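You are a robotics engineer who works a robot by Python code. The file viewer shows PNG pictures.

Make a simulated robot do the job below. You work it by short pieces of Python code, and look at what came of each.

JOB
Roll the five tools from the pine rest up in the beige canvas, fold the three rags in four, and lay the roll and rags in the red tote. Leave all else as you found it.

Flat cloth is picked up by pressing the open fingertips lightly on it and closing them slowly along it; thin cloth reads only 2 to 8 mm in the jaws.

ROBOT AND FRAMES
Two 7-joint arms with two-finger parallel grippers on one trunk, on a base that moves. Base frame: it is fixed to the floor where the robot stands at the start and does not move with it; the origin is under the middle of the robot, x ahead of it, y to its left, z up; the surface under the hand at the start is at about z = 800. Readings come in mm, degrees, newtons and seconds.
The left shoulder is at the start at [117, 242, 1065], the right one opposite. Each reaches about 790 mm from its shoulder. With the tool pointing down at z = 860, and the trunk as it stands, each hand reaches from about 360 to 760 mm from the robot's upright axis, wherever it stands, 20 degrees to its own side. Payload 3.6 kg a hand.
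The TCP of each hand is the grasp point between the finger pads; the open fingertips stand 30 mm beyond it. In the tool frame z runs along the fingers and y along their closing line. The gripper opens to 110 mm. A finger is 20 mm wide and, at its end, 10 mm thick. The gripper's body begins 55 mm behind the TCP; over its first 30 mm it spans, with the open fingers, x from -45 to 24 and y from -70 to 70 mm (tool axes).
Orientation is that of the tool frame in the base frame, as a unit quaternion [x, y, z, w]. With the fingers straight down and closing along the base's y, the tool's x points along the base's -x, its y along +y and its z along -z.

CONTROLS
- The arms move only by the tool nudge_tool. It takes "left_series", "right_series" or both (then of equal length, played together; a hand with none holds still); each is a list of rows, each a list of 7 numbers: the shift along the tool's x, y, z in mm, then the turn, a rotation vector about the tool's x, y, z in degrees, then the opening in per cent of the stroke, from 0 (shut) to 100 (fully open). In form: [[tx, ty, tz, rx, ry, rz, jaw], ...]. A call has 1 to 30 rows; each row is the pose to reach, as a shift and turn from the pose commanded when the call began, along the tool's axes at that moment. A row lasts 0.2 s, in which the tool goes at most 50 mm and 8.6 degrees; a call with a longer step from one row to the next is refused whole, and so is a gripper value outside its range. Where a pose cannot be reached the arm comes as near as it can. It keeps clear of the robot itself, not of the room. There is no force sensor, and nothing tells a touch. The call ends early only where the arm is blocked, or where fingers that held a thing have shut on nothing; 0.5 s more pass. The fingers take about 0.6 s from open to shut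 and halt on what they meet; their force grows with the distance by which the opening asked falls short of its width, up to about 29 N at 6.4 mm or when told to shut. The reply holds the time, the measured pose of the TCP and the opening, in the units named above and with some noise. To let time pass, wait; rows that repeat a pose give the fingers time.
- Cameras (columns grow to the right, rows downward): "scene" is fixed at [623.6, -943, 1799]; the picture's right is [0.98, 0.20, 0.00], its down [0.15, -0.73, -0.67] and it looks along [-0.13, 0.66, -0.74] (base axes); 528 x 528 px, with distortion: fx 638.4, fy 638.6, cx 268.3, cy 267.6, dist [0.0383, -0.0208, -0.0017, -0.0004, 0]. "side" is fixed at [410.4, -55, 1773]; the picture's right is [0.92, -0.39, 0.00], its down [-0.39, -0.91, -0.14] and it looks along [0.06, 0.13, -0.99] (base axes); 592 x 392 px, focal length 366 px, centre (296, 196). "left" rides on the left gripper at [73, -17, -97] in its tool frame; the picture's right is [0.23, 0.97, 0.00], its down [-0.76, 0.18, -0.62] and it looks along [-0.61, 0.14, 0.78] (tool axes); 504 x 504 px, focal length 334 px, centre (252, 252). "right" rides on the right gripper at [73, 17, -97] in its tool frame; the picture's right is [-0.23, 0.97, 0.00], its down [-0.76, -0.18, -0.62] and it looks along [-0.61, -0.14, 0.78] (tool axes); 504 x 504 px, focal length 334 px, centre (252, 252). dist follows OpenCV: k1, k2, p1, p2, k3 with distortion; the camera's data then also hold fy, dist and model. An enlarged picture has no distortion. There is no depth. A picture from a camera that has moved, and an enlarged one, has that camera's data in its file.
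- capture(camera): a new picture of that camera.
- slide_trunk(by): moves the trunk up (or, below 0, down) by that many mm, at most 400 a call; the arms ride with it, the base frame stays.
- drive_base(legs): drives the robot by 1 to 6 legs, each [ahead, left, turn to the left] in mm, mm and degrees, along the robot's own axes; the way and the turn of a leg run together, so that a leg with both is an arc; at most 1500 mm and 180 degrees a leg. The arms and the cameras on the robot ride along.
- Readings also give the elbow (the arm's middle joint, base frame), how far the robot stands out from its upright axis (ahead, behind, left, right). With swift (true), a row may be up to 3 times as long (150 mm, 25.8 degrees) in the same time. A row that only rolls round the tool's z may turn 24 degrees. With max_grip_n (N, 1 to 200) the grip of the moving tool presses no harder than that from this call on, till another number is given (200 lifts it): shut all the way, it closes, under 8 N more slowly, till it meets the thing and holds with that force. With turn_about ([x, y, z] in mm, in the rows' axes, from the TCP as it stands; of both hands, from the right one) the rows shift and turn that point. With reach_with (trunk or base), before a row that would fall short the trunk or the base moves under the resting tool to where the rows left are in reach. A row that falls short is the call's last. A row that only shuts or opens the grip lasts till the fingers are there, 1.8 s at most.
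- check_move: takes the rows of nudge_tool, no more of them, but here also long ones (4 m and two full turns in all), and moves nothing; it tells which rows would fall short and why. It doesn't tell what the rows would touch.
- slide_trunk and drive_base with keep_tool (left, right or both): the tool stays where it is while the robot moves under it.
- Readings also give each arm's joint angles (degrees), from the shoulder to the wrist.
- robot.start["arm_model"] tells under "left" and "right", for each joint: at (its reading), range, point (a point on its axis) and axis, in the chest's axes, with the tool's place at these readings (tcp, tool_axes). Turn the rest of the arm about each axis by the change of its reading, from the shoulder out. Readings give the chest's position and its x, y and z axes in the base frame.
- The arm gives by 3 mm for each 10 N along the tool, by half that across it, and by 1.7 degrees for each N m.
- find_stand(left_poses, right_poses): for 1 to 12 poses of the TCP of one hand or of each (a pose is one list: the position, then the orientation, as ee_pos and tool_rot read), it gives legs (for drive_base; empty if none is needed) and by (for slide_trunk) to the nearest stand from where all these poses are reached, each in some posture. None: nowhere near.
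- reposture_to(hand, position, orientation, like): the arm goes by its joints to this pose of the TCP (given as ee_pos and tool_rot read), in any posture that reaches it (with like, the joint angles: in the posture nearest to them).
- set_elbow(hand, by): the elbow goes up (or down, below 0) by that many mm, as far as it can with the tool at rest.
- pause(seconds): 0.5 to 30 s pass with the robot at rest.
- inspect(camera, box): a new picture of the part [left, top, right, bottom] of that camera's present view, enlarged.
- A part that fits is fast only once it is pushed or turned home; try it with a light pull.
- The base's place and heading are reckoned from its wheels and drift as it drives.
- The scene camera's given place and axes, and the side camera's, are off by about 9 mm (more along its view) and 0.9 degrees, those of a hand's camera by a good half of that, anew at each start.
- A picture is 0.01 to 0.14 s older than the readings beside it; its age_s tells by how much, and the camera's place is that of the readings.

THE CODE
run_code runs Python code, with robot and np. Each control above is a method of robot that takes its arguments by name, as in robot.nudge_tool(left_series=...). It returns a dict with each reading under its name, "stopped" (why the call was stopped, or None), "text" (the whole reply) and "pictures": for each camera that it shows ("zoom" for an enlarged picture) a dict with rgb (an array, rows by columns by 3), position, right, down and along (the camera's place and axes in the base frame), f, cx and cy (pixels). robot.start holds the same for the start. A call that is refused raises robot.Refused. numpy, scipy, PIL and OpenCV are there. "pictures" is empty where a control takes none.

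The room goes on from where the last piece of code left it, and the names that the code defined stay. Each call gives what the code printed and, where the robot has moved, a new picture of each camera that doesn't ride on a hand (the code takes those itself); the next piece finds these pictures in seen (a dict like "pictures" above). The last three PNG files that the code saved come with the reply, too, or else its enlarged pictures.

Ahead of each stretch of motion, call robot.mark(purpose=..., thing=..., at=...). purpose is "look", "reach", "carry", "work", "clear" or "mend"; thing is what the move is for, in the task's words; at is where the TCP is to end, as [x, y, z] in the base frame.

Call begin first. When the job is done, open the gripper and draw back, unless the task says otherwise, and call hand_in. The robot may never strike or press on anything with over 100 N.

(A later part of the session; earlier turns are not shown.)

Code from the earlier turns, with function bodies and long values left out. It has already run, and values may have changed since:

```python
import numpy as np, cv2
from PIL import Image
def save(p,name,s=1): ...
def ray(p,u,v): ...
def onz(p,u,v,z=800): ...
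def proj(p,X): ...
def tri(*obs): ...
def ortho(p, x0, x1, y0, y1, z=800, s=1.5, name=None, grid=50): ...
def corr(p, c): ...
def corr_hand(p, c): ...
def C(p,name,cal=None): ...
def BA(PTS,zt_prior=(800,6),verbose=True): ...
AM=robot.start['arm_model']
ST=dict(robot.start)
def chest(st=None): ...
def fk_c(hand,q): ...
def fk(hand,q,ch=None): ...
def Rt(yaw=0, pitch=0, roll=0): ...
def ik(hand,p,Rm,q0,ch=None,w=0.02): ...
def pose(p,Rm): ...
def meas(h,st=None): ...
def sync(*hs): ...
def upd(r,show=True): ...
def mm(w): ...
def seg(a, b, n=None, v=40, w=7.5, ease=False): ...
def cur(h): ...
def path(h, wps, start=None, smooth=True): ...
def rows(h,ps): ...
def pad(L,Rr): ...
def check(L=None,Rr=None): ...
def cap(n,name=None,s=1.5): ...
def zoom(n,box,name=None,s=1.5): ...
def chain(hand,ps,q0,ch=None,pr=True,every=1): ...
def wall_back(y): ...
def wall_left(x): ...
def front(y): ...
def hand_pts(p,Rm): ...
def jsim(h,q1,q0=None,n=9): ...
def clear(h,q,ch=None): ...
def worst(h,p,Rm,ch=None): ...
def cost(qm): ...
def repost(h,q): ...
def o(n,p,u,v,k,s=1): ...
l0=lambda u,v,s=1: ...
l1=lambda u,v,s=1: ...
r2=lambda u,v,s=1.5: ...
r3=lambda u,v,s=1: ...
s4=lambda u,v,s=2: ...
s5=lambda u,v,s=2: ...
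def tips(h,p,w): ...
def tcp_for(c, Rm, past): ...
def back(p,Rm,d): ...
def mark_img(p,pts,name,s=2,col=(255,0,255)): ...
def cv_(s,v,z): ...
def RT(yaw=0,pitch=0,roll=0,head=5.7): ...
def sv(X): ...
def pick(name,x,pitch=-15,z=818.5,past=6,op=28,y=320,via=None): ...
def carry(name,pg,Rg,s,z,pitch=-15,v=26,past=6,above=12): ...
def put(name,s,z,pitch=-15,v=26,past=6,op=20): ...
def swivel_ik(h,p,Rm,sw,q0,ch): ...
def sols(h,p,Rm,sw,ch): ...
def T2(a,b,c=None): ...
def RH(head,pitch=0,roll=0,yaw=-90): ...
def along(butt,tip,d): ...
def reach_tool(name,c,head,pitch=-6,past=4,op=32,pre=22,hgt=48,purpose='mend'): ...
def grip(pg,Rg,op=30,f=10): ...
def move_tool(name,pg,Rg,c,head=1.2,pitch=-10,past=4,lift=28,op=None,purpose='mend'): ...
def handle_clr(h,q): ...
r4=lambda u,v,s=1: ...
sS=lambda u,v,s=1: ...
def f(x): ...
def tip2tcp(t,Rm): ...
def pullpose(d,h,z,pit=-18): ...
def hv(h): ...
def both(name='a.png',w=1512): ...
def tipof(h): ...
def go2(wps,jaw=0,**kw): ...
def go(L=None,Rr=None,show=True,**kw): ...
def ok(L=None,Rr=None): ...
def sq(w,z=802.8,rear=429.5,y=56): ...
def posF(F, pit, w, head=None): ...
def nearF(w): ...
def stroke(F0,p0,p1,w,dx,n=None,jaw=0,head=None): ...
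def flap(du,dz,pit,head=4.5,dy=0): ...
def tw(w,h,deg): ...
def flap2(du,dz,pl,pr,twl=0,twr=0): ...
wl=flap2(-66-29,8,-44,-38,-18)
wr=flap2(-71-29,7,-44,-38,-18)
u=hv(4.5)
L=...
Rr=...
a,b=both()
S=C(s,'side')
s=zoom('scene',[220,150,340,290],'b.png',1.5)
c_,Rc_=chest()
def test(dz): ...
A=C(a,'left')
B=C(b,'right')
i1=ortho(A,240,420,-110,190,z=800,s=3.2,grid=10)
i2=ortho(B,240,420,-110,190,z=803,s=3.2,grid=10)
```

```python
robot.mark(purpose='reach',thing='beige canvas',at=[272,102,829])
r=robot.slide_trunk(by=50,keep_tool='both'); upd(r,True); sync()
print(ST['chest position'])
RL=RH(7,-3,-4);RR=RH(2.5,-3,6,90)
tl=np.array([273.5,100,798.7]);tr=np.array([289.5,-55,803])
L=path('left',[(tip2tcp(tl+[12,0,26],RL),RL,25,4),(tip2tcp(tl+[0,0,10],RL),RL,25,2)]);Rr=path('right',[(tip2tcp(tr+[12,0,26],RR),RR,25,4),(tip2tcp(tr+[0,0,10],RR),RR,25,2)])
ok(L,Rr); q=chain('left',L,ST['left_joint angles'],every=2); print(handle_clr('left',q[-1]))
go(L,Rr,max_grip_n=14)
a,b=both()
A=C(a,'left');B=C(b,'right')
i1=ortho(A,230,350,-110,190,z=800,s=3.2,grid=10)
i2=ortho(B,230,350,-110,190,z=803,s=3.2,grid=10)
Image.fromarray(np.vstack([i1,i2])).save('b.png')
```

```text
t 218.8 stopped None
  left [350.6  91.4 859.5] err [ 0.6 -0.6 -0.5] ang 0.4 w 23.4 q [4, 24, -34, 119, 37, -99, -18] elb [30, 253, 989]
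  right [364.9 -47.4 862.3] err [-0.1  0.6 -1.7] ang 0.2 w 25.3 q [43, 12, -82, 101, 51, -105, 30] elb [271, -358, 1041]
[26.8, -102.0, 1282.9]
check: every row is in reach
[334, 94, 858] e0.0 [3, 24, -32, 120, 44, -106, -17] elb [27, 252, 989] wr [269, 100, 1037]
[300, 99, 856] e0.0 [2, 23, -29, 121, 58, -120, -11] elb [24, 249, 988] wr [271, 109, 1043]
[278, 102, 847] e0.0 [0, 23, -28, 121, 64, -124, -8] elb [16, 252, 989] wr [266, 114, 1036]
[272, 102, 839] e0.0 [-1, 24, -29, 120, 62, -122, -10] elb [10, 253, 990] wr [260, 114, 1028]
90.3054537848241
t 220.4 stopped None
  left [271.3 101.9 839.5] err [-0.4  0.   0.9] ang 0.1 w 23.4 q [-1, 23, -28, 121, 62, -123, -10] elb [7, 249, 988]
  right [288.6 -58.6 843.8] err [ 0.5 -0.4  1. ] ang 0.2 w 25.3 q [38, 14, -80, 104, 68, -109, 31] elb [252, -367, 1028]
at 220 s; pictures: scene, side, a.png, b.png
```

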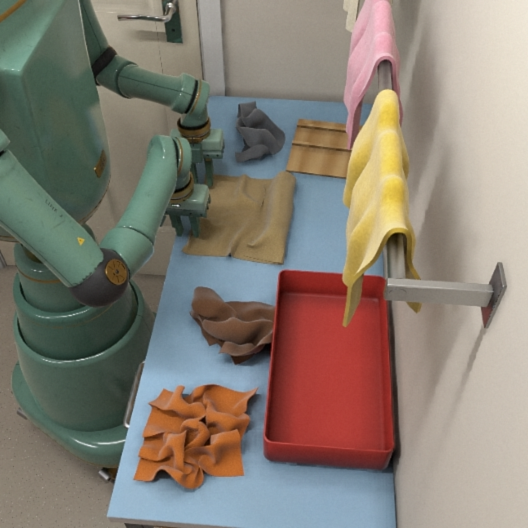

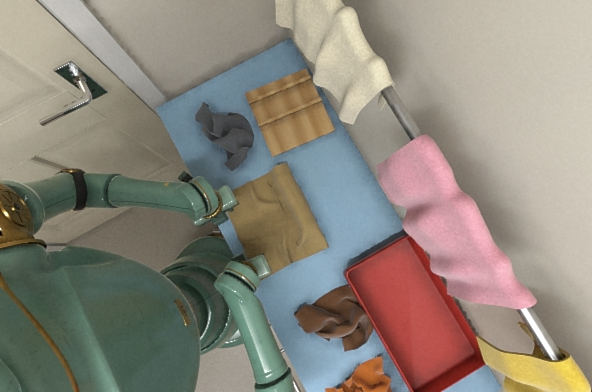

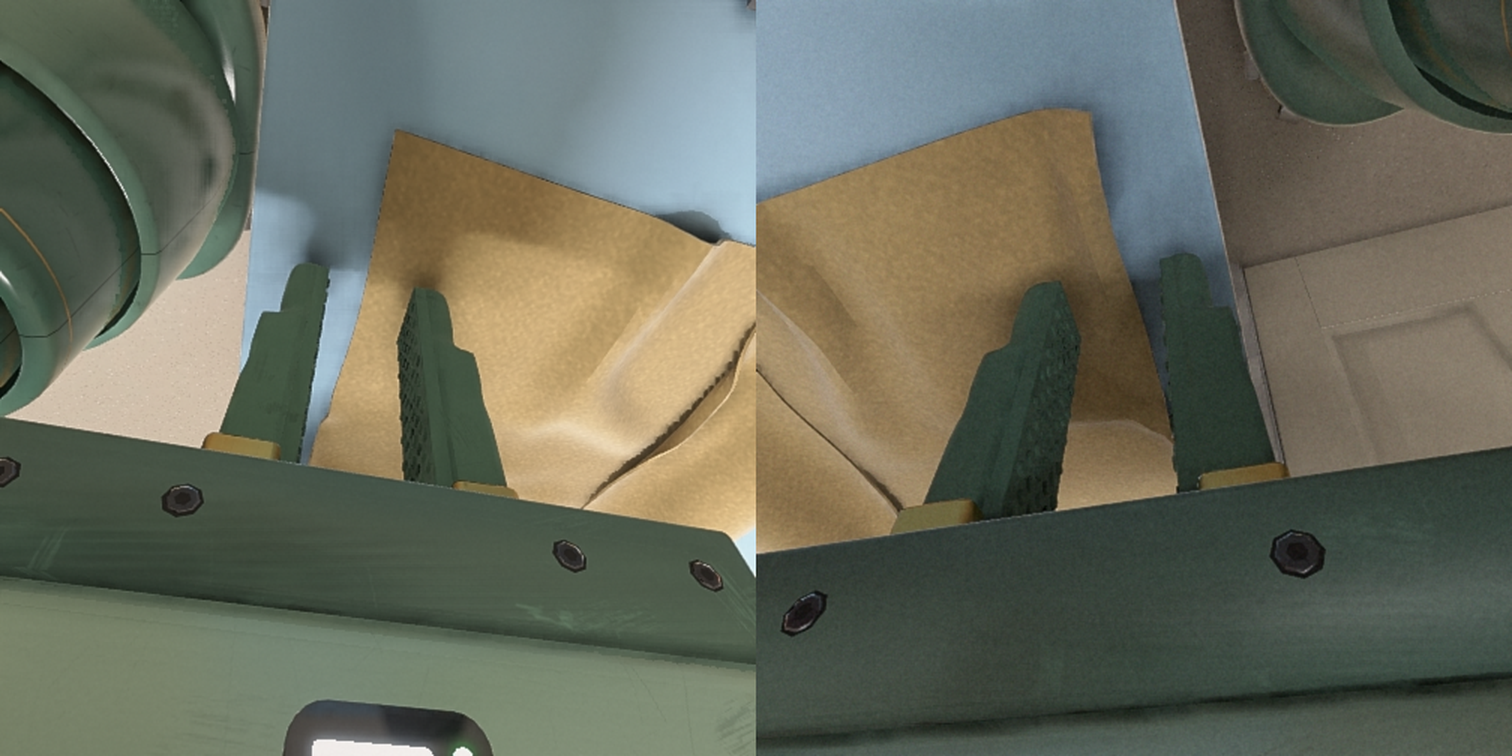

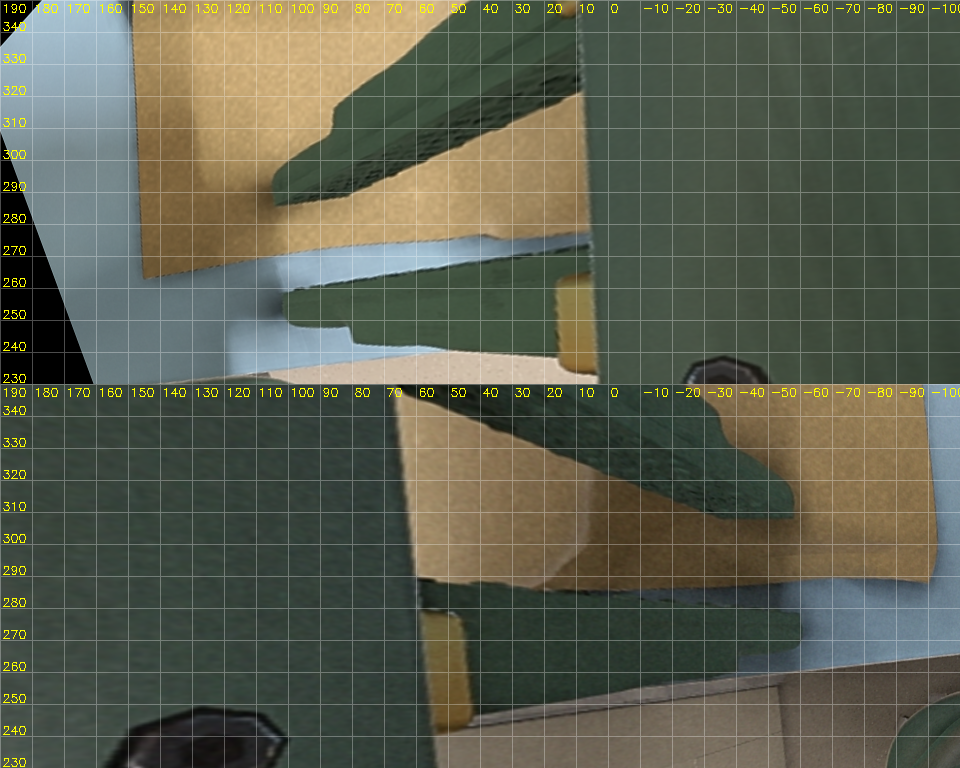

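```python
tl=np.array([274,100,796.8]);tr=np.array([290,-55,800.8])
ul=hv(7);ur=hv(2.5)
L=path('left',[(tip2tcp(tl,RL),RL,25,3),(tip2tcp(tl+7*ul,RL),RL,0,5),(None,None,0,2)],smooth=False)
Rr=path('right',[(tip2tcp(tr,RR),RR,25,3),(tip2tcp(tr+7*ur,RR),RR,0,5),(None,None,0,2)],smooth=False)
go(L,Rr,max_grip_n=14)
a,b=both()
s=zoom('side',[190,130,370,310]);S=C(s,'side')
_=ortho(S,200,620,-160,220,z=805,s=2.4,name='c.png')
```

```text
t 223.1 stopped None
  left [278.5 102.7 830.6] err [-0.6 -0.   3.9] ang 0.4 w 0.3 q [0, 23, -28, 118, 60, -121, -12] elb [14, 248, 987]
  right [295.  -57.8 832.9] err [-0.6  0.1  2.3] ang 0.2 w 2.2 q [38, 13, -80, 101, 67, -106, 28] elb [252, -365, 1027]
at 223 s; pictures: scene, side, a.png, c.png
```

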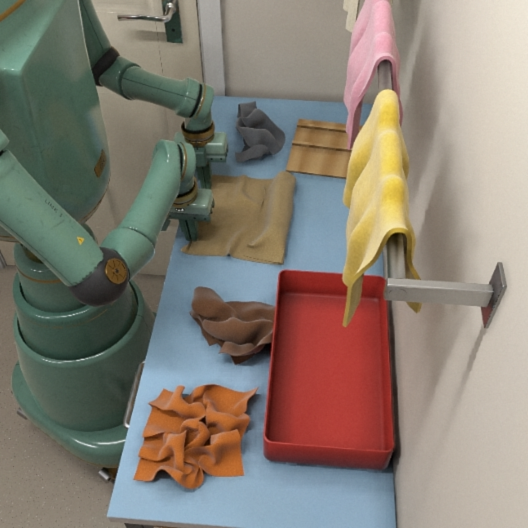

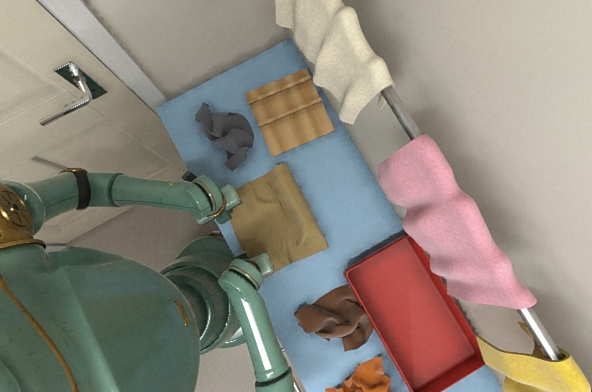

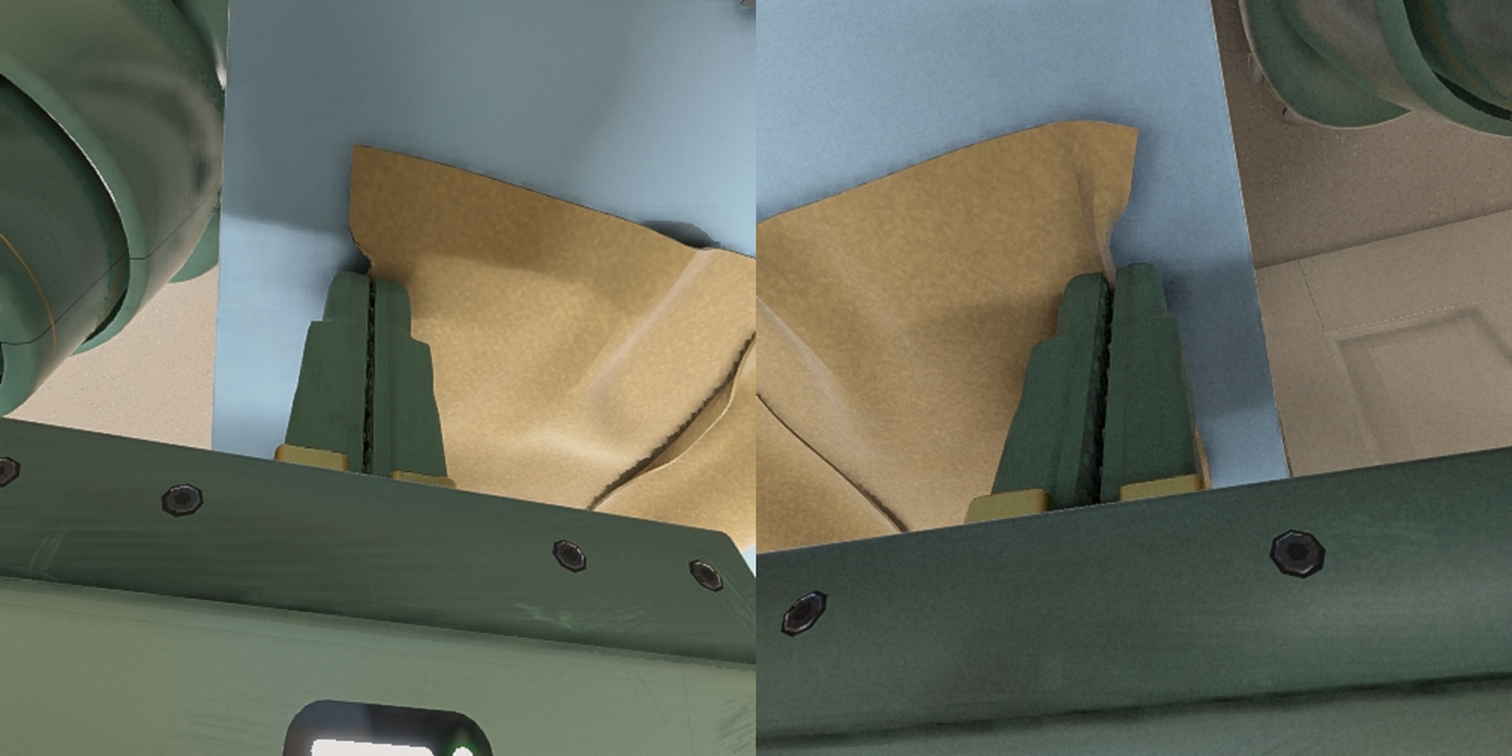

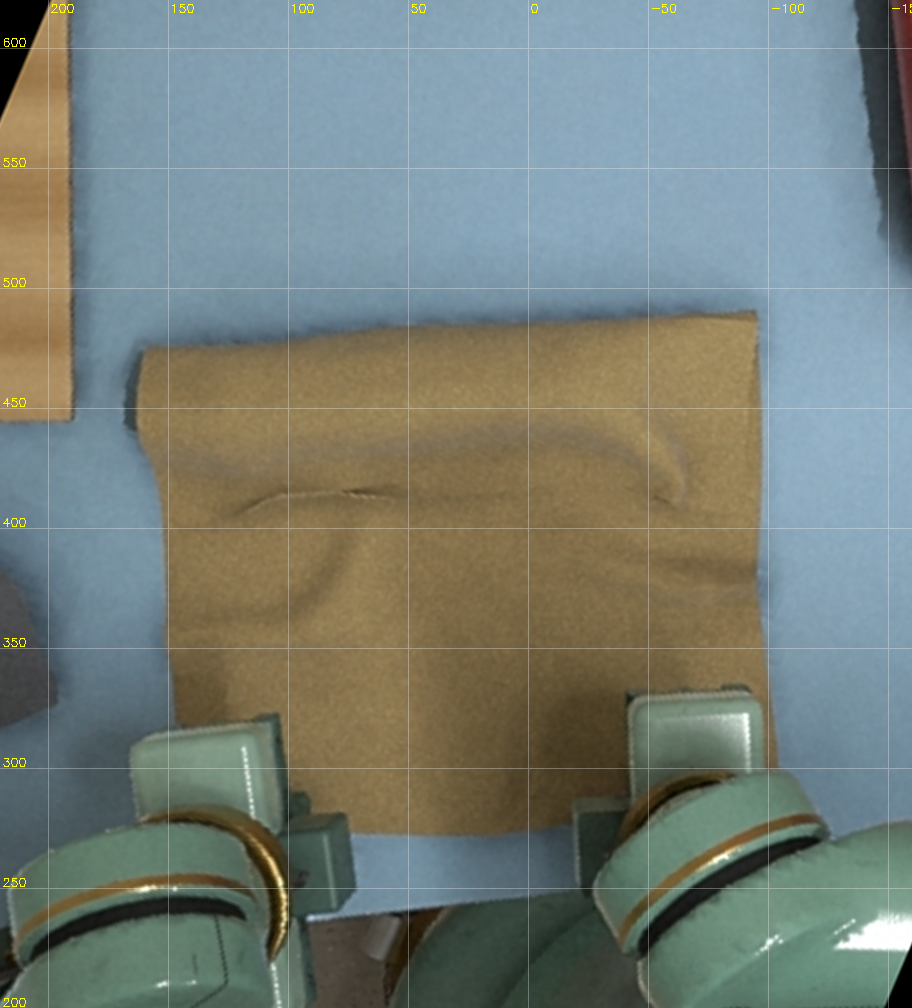

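```python
robot.mark(purpose='mend',thing='beige canvas',at=[278,104,829])
L=path('left',[(tip2tcp([281,101,807],RL),RL,0,1),(tip2tcp([279,103,807],RL),RL,32,3)],smooth=False)
go(L,None,max_grip_n=14)
a=cap('left','a.png');A=C(a,'left')
_=ortho(A,230,350,30,190,z=802,s=5,grid=10,name='b.png')
```

```text
t 224.1 stopped None
  left [275.9 104.6 838.7] err [-1.3 -0.3  1.8] ang 0.4 w 32.0 q [-1, 22, -27, 120, 62, -123, -11] elb [10, 246, 987]
  right [295.5 -57.5 832.9] err [-0.1  0.4  2.3] ang 0.3 w 2.2 q [38, 13, -80, 101, 67, -106, 28] elb [252, -364, 1027]
at 224 s; pictures: scene, side, a.png, b.png
```

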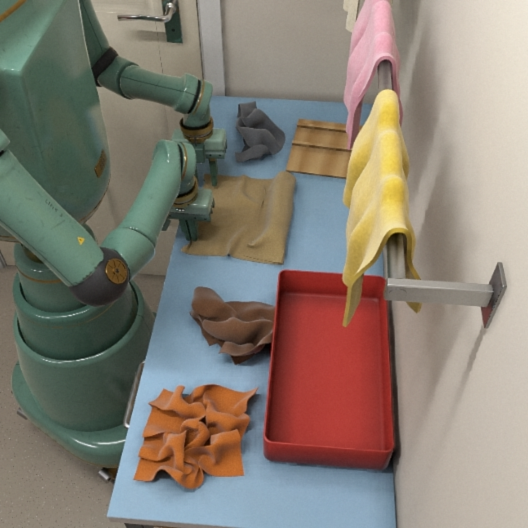

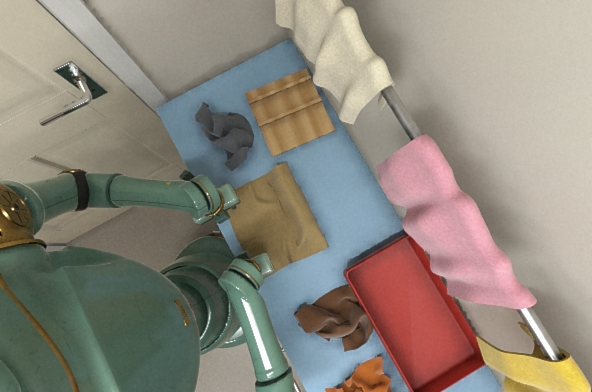

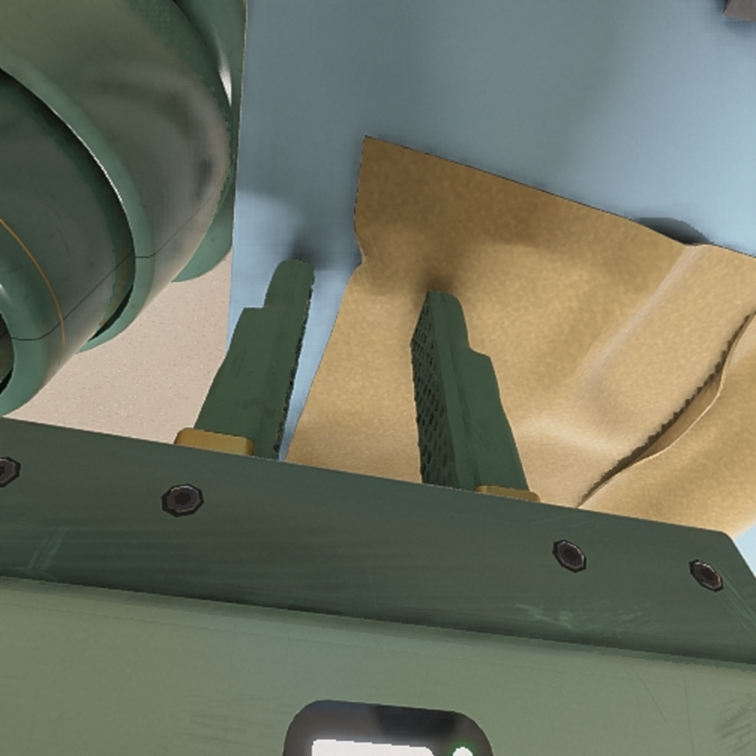

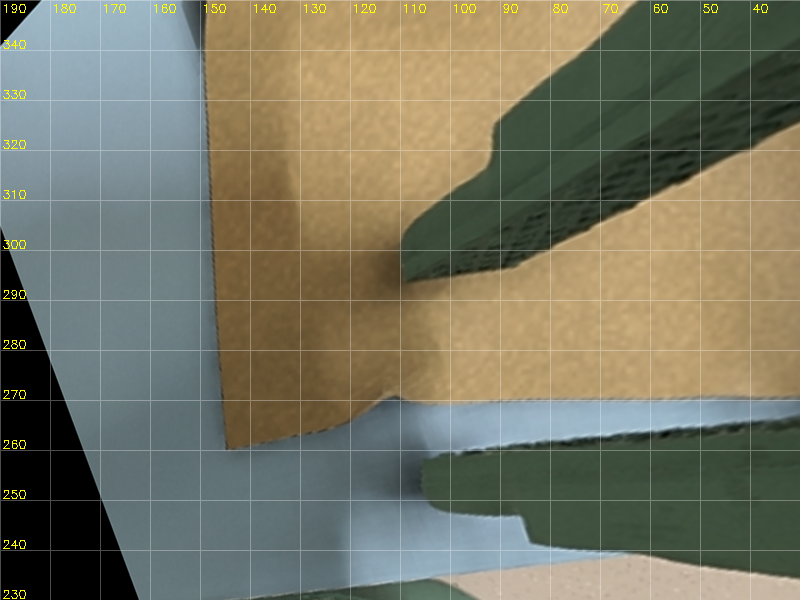

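```python
RL=RH(5,-2,-2)
tl=np.array([279.5,102,799.0]);ul=hv(5)
L=path('left',[(tip2tcp(tl,RL),RL,32,3),(tip2tcp(tl+4*ul,RL),RL,0,8),(None,None,0,2)],smooth=False)
go(L,None,max_grip_n=14)
a,b=both()
```

```text
t 228.6 stopped None
  left [282.3 102.7 830.3] err [-0.1 -0.6  1.3] ang 0.5 w 2.6 q [1, 21, -29, 116, 61, -124, -12] elb [21, 242, 985]
  right [295.4 -57.6 832.9] err [-0.2  0.3  2.3] ang 0.3 w 2.2 q [38, 13, -80, 101, 67, -106, 28] elb [252, -364, 1027]
at 229 s; pictures: scene, side, a.png
```

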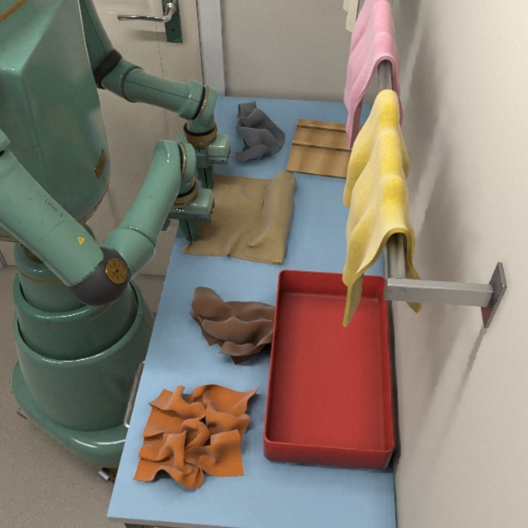

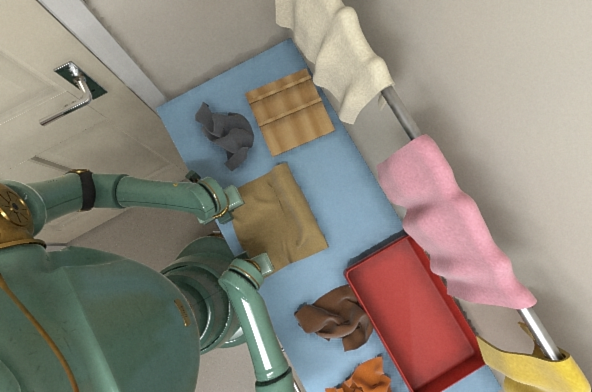

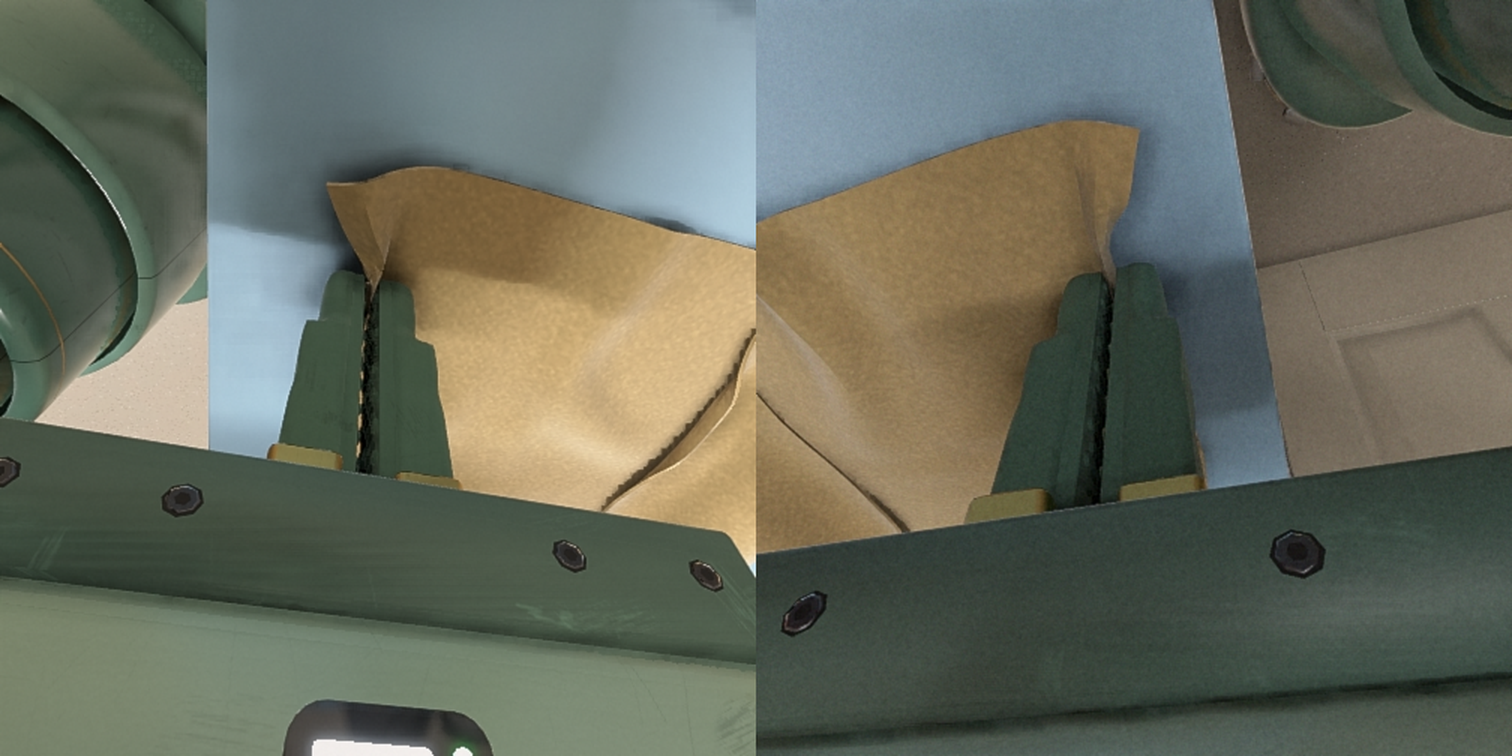

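```python
T0={'left':tl+4*ul+[0,0,1.3],'right':tr+7*ur+[0,0,2.2]}
def tail(u_,dz,pit,head=3.5,dy=0):
    out={}
    for h,yaw,rl,hh in(('left',-90,-2,5),('right',90,6,2.5)):
        Rm=RH(hh,pit,rl,yaw); out[h]=(tip2tcp(T0[h]+(u_+145)*hv(head)+[0,dy,dz],Rm),Rm)
    return out
W=[(tail(-143,10,-4),1),(tail(-125,48,-8),2),(tail(-85,100,-14),3),(tail(-25,128,-14),3),(tail(35,134,-10),3),(tail(83,109,-5),3)]
L=path('left',[(w['left'][0],w['left'][1],0,n) for w,n in W]); Rr=path('right',[(w['right'][0],w['right'][1],0,n) for w,n in W])
ok(L,Rr); q=chain('left',L,ST['left_joint angles'],every=2); print(min(handle_clr('left',x) for x in q))
robot.mark(purpose='work',thing='beige canvas',at=list(tail(116,10,-6)['left'][0]))
go(L,Rr,max_grip_n=14)
a,b=both()
s=zoom('scene',[220,130,350,290],'b.png',1.5)
```

```text
check: every row is in reach
[285, 103, 842] e0.0 [1, 22, -29, 119, 61, -125, -11] elb [19, 245, 986] wr [271, 109, 1031]
[300, 104, 878] e0.0 [3, 21, -27, 124, 64, -131, -7] elb [30, 243, 986] wr [273, 109, 1066]
[324, 106, 912] e0.0 [7, 20, -26, 127, 68, -137, -4] elb [51, 238, 985] wr [284, 109, 1098]
[356, 108, 939] e0.0 [13, 18, -25, 125, 73, -143, -1] elb [84, 231, 988] wr [310, 110, 1123]
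[396, 110, 956] e0.0 [21, 15, -24, 118, 77, -146, 0] elb [124, 223, 997] wr [350, 113, 1140]
[437, 113, 962] e0.0 [28, 13, -23, 107, 80, -147, -2] elb [163, 214, 1012] wr [400, 116, 1148]
[475, 115, 956] e0.0 [35, 11, -23, 95, 77, -143, -8] elb [195, 206, 1029] wr [447, 119, 1144]
[508, 117, 939] e0.0 [41, 9, -24, 81, 72, -134, -17] elb [223, 198, 1049] wr [491, 122, 1128]
100.49218072106291
t 232.2 stopped None
  left [508.4 117.6 939.6] err [0.  0.5 0.4] ang 0.3 w 2.6 q [42, 10, -26, 81, 74, -133, -16] elb [224, 204, 1052]
  right [521.8 -44.6 943.3] err [-0.3 -0.6  1.6] ang 0.4 w 2.2 q [61, 2, -62, 66, 82, -107, 0] elb [336, -301, 1120]
at 232 s; pictures: scene, side, a.png, b.png
```

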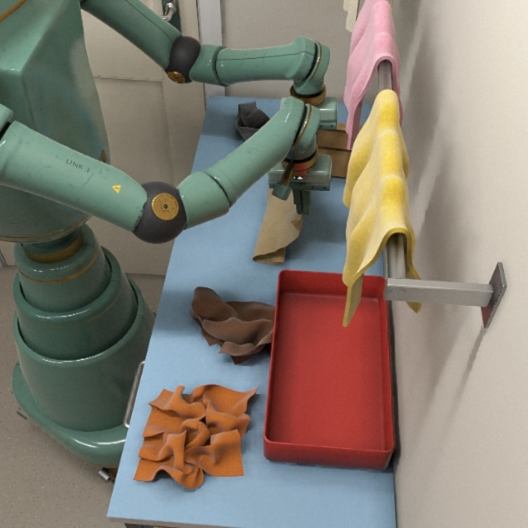

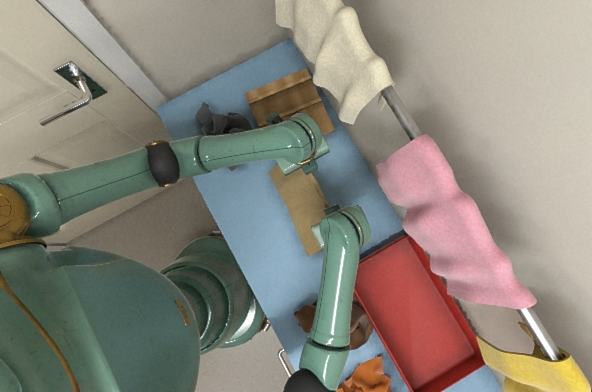

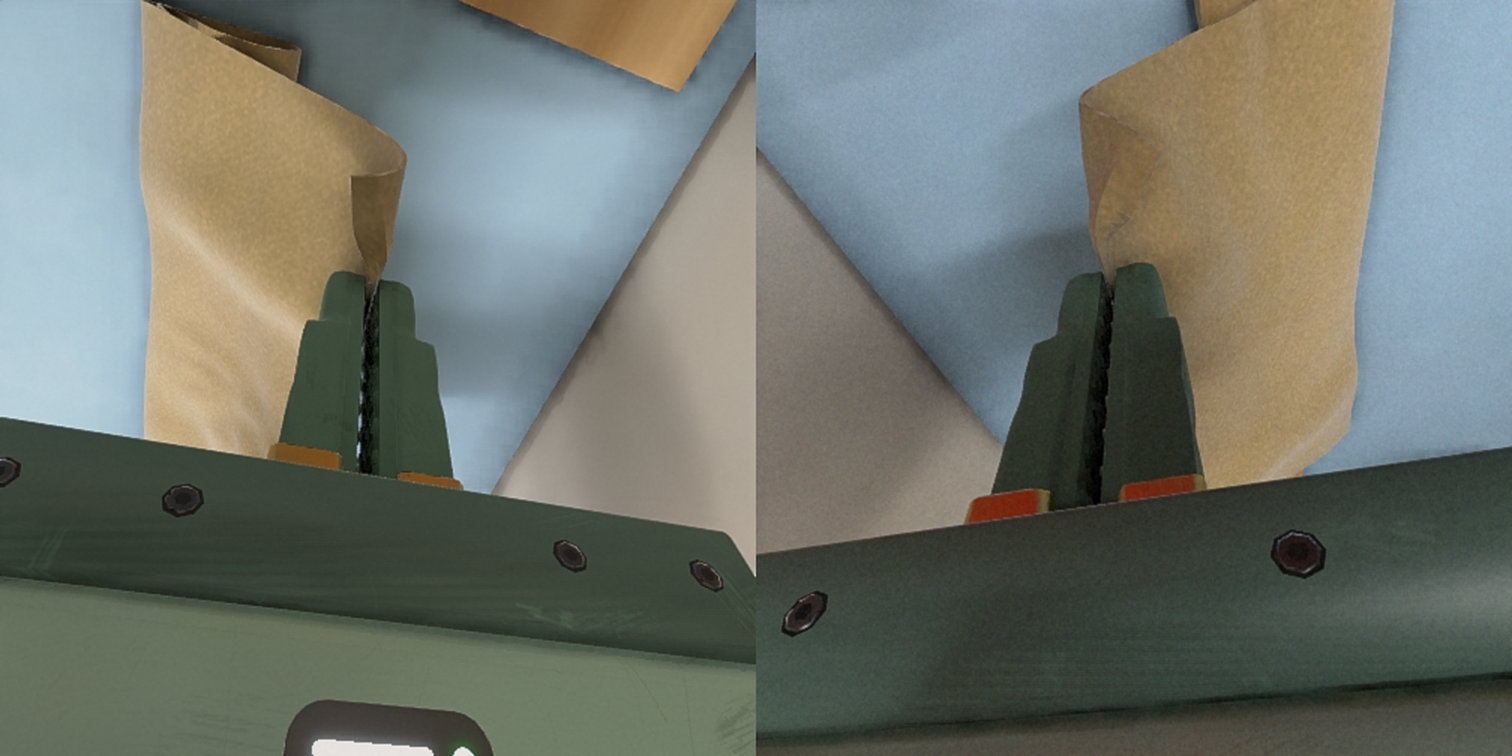

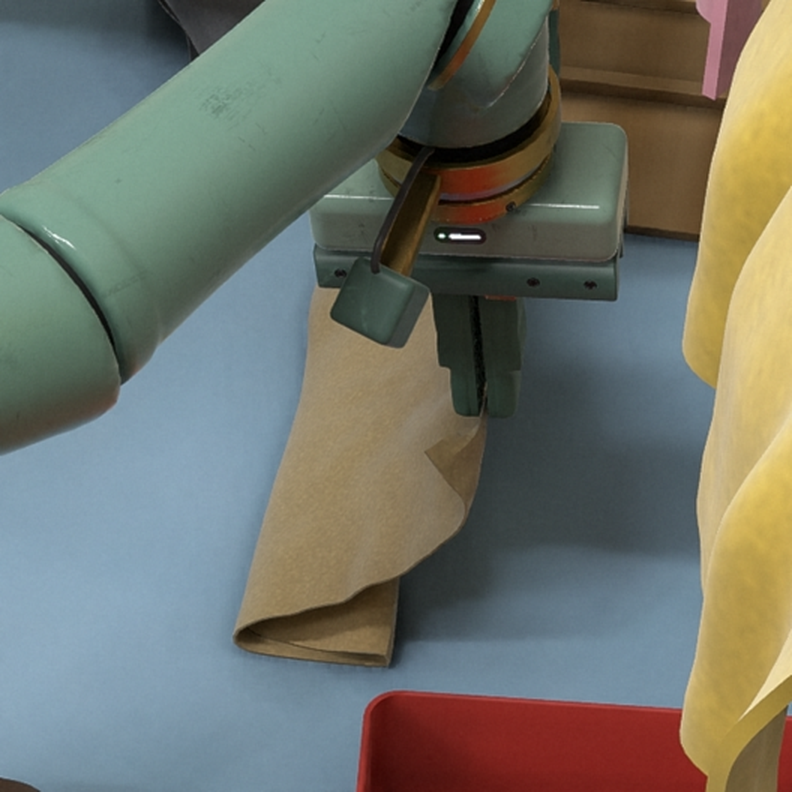

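```python
s=zoom('side',[230,130,370,270]);S=C(s,'side')
i1=ortho(S,380,580,-120,200,z=812,s=3,grid=20)
A=C(a,'left');B=C(b,'right')
i2=ortho(A,380,580,-120,200,z=810,s=3,grid=20)
Image.fromarray(np.vstack([i1,i2])).save('c.png')
z=zoom('left',[60,0,260,120],'a.png',1.5)
s=zoom('scene',[240,215,320,275],'b.png',1.5)
```

```text
at 232 s; pictures: c.png, a.png, b.png
```

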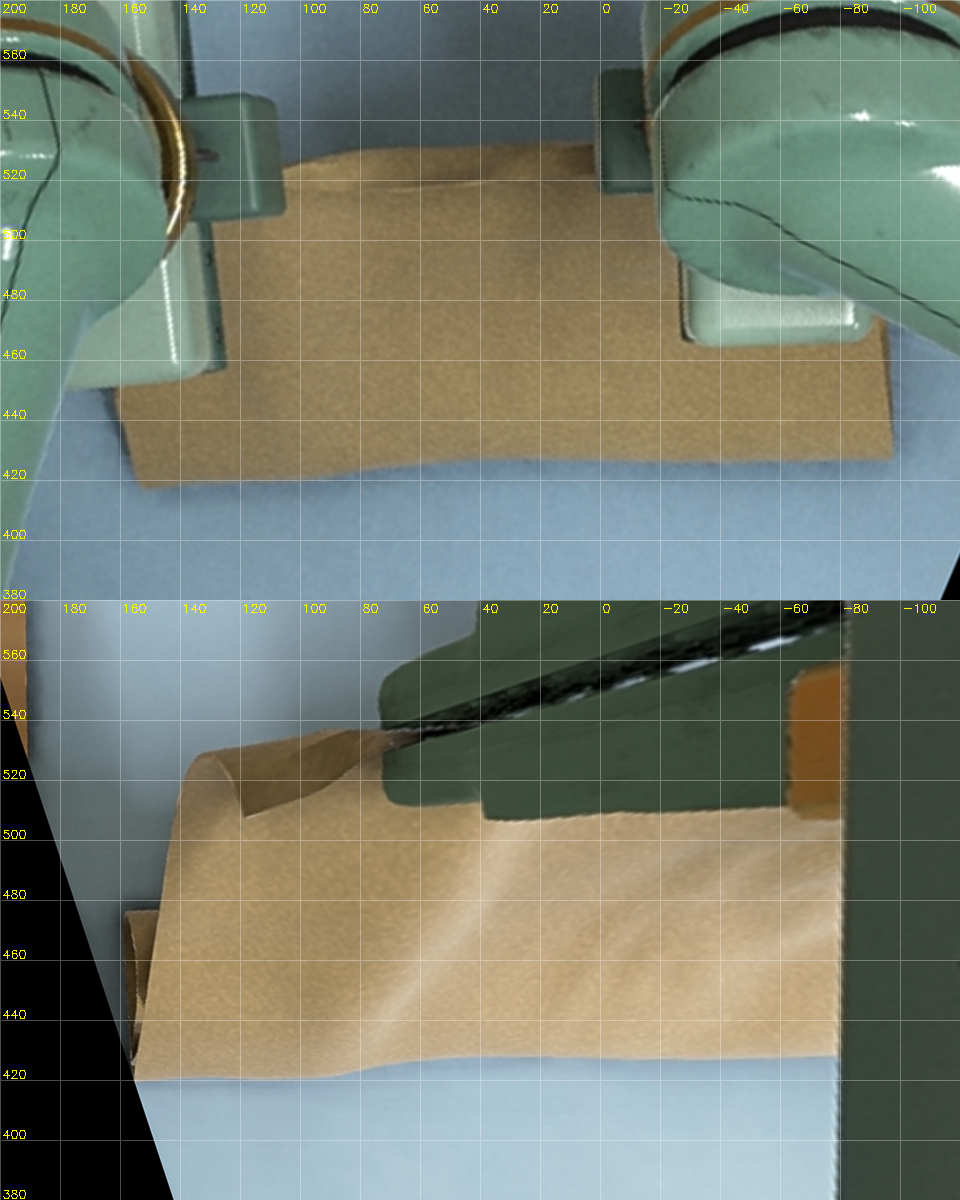

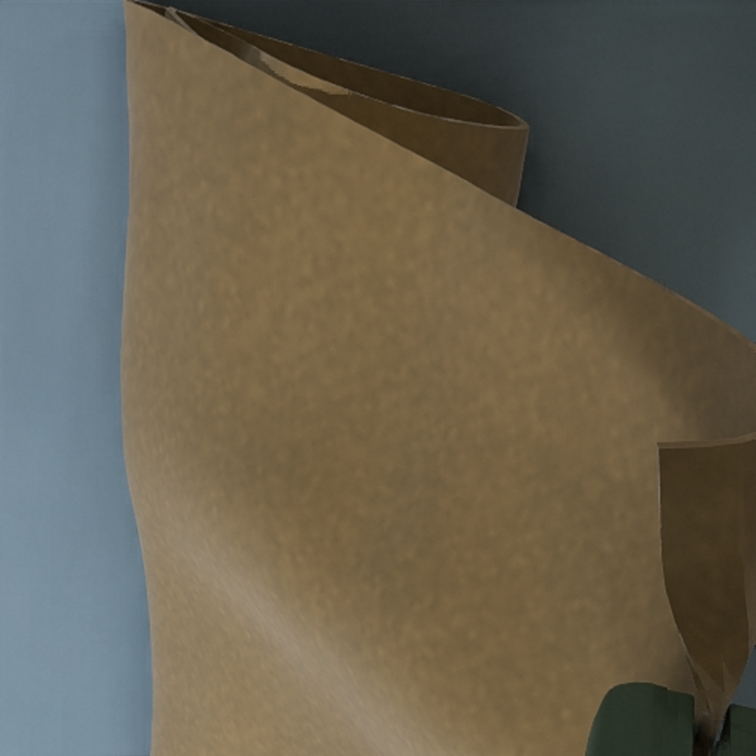

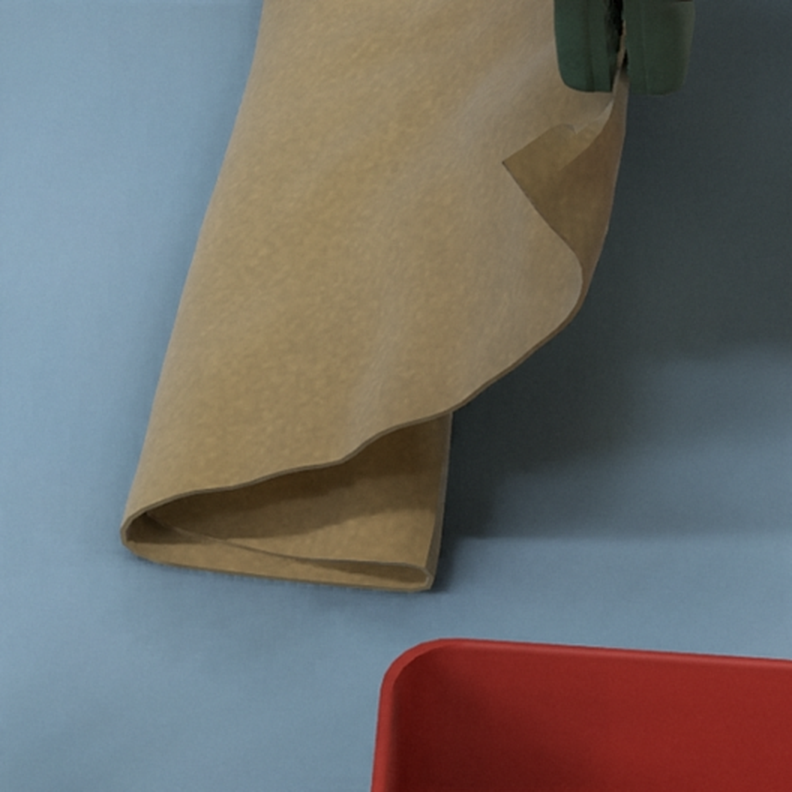

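```python
def tail2(ul_,ur_,dz,pl,pr):
    return {'left':tail(ul_,dz,pl)['left'],'right':tail(ur_,dz,pr)['right']}
W=[(tail2(112,116,66,0,-7),3),(tail2(122,128,30,0,-12),2),(tail2(121,129,9,0,-14),2)]
L=path('left',[(w['left'][0],w['left'][1],0,n) for w,n in W]); Rr=path('right',[(w['right'][0],w['right'][1],0,n) for w,n in W])
ok(L,Rr)
go(L,Rr,max_grip_n=14)
a,b=both()
s=zoom('side',[230,130,370,270]);S=C(s,'side')
i1=ortho(S,380,600,-120,200,z=812,s=3,grid=20,name='c.png')
s=zoom('scene',[230,150,350,290],'b.png',1.5)
```

```text
check: every row is in reach
t 234.3 stopped None
  left [549.1 120.2 838.7] err [ 0.2  0.6 -0.6] ang 0.5 w 2.6 q [53, 4, -33, 39, 59, -99, -43] elb [269, 170, 1092]
  right [563.8 -42.3 842.4] err [ 0.4 -1.   1.5] ang 0.5 w 2.2 q [58, -6, -67, 40, 61, -75, -20] elb [318, -258, 1108]
at 234 s; pictures: scene, side, a.png, c.png, b.png
```

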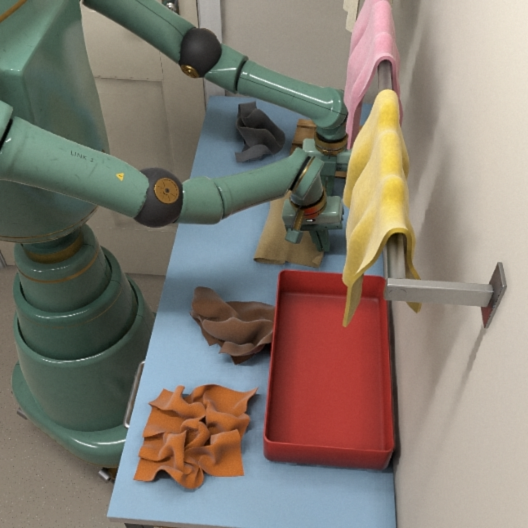

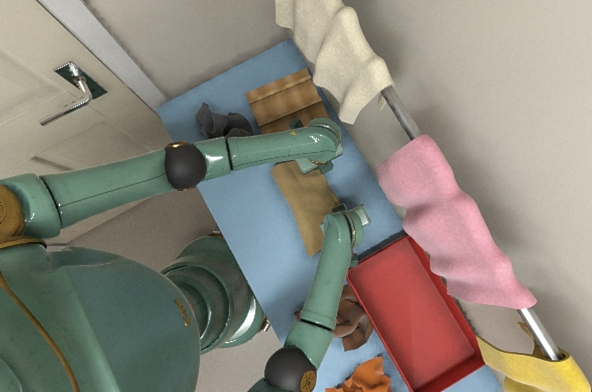

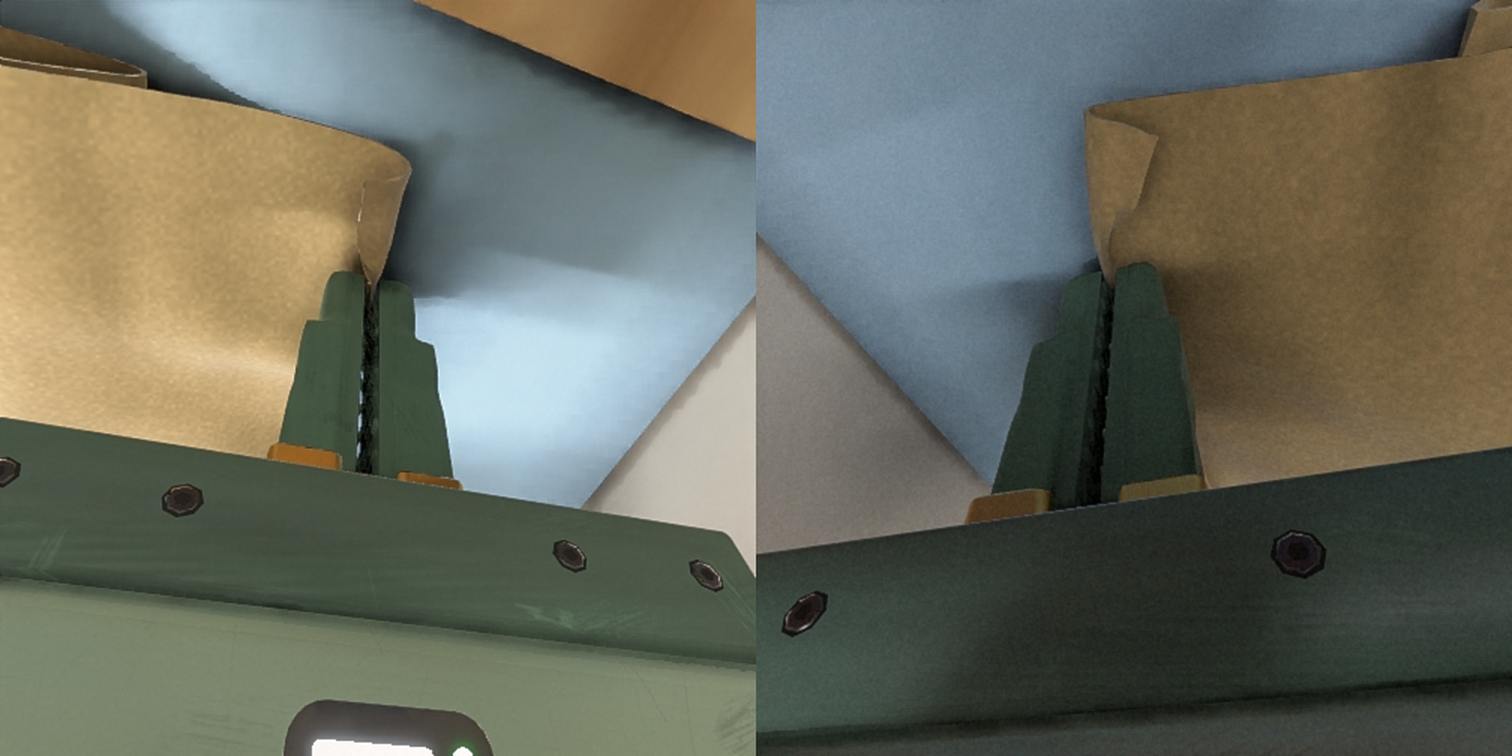

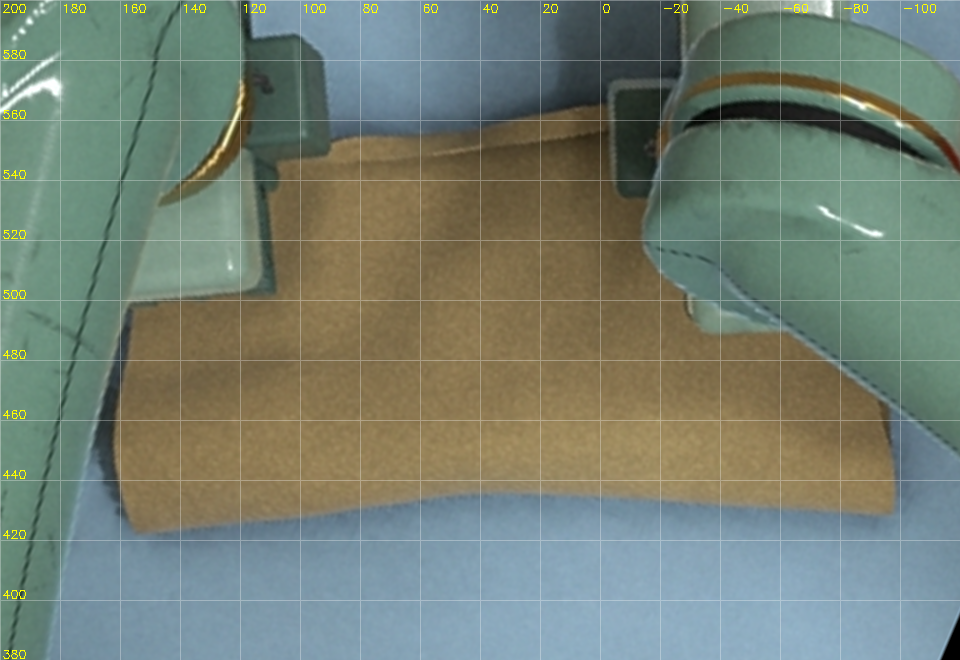

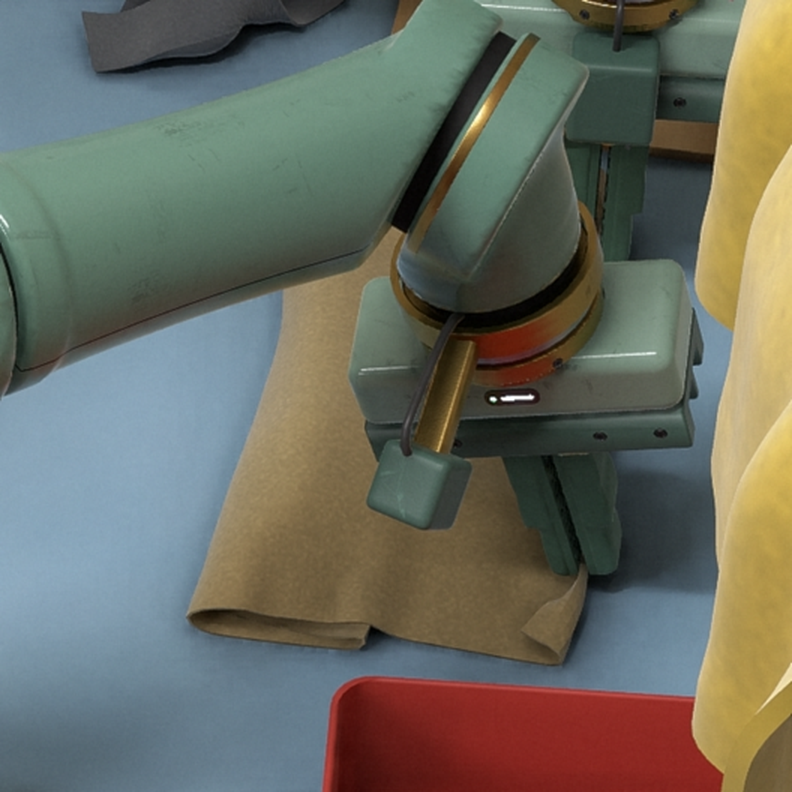

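```python
robot.mark(purpose='clear',thing='beige canvas',at=[520,140,930])
W=[(tail2(126,134,7,-2,-16),14,2),(tail2(150,156,5,-10,-24),14,3),(tail2(156,162,22,-14,-27),16,1),(tail2(130,136,75,-22,-27),30,2)]
L=path('left',[(w['left'][0],w['left'][1],j,n) for w,j,n in W]); Rr=path('right',[(w['right'][0],w['right'][1],j,n) for w,j,n in W])
L+=path('left',[((430,185,1020),RH(10,-50,0),30,5)],start=L[-1])
Rr+=path('right',[((470,-10,960),RH(3,-10,6,90),70,5)],start=Rr[-1])
ok(L,Rr); q=chain('left',L,ST['left_joint angles'],every=3)
c_,Rc_=chest()
go(L,Rr,max_grip_n=14)
a,b=both()
s=zoom('side',[230,130,370,270]);S=C(s,'side')
i1=ortho(S,380,600,-120,200,z=812,s=3,grid=20,name='c.png')
s=zoom('scene',[230,150,350,290],'b.png',1.5)
```

```text
check: every row is in reach
[551, 120, 838] e0.0 [52, 4, -33, 40, 58, -97, -44] elb [268, 171, 1091] wr [547, 126, 1028]
[566, 121, 836] e0.0 [51, 5, -35, 42, 54, -90, -45] elb [263, 175, 1085] wr [541, 125, 1024]
[562, 120, 877] e0.0 [43, 11, -35, 68, 51, -94, -36] elb [226, 208, 1055] wr [503, 121, 1058]
[500, 145, 950] e0.0 [28, 23, -30, 105, 46, -102, -24] elb [150, 261, 1023] wr [397, 136, 1109]
[430, 185, 1020] e0.0 [13, 34, -24, 131, 35, -99, -17] elb [71, 312, 1024] wr [287, 160, 1142]
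t 237.4 stopped None
  left [ 430.5  184.6 1020.8] err [ 0.5 -0.4  0.8] ang 0.3 w 29.4 q [14, 36, -25, 132, 36, -100, -16] elb [74, 318, 1029]
  right [470.  -10.1 962.2] err [ 0.  -0.1  2.2] ang 0.5 w 70.4 q [57, 1, -65, 80, 78, -114, 16] elb [325, -295, 1104]
at 237 s; pictures: scene, side, a.png, c.png, b.png
```

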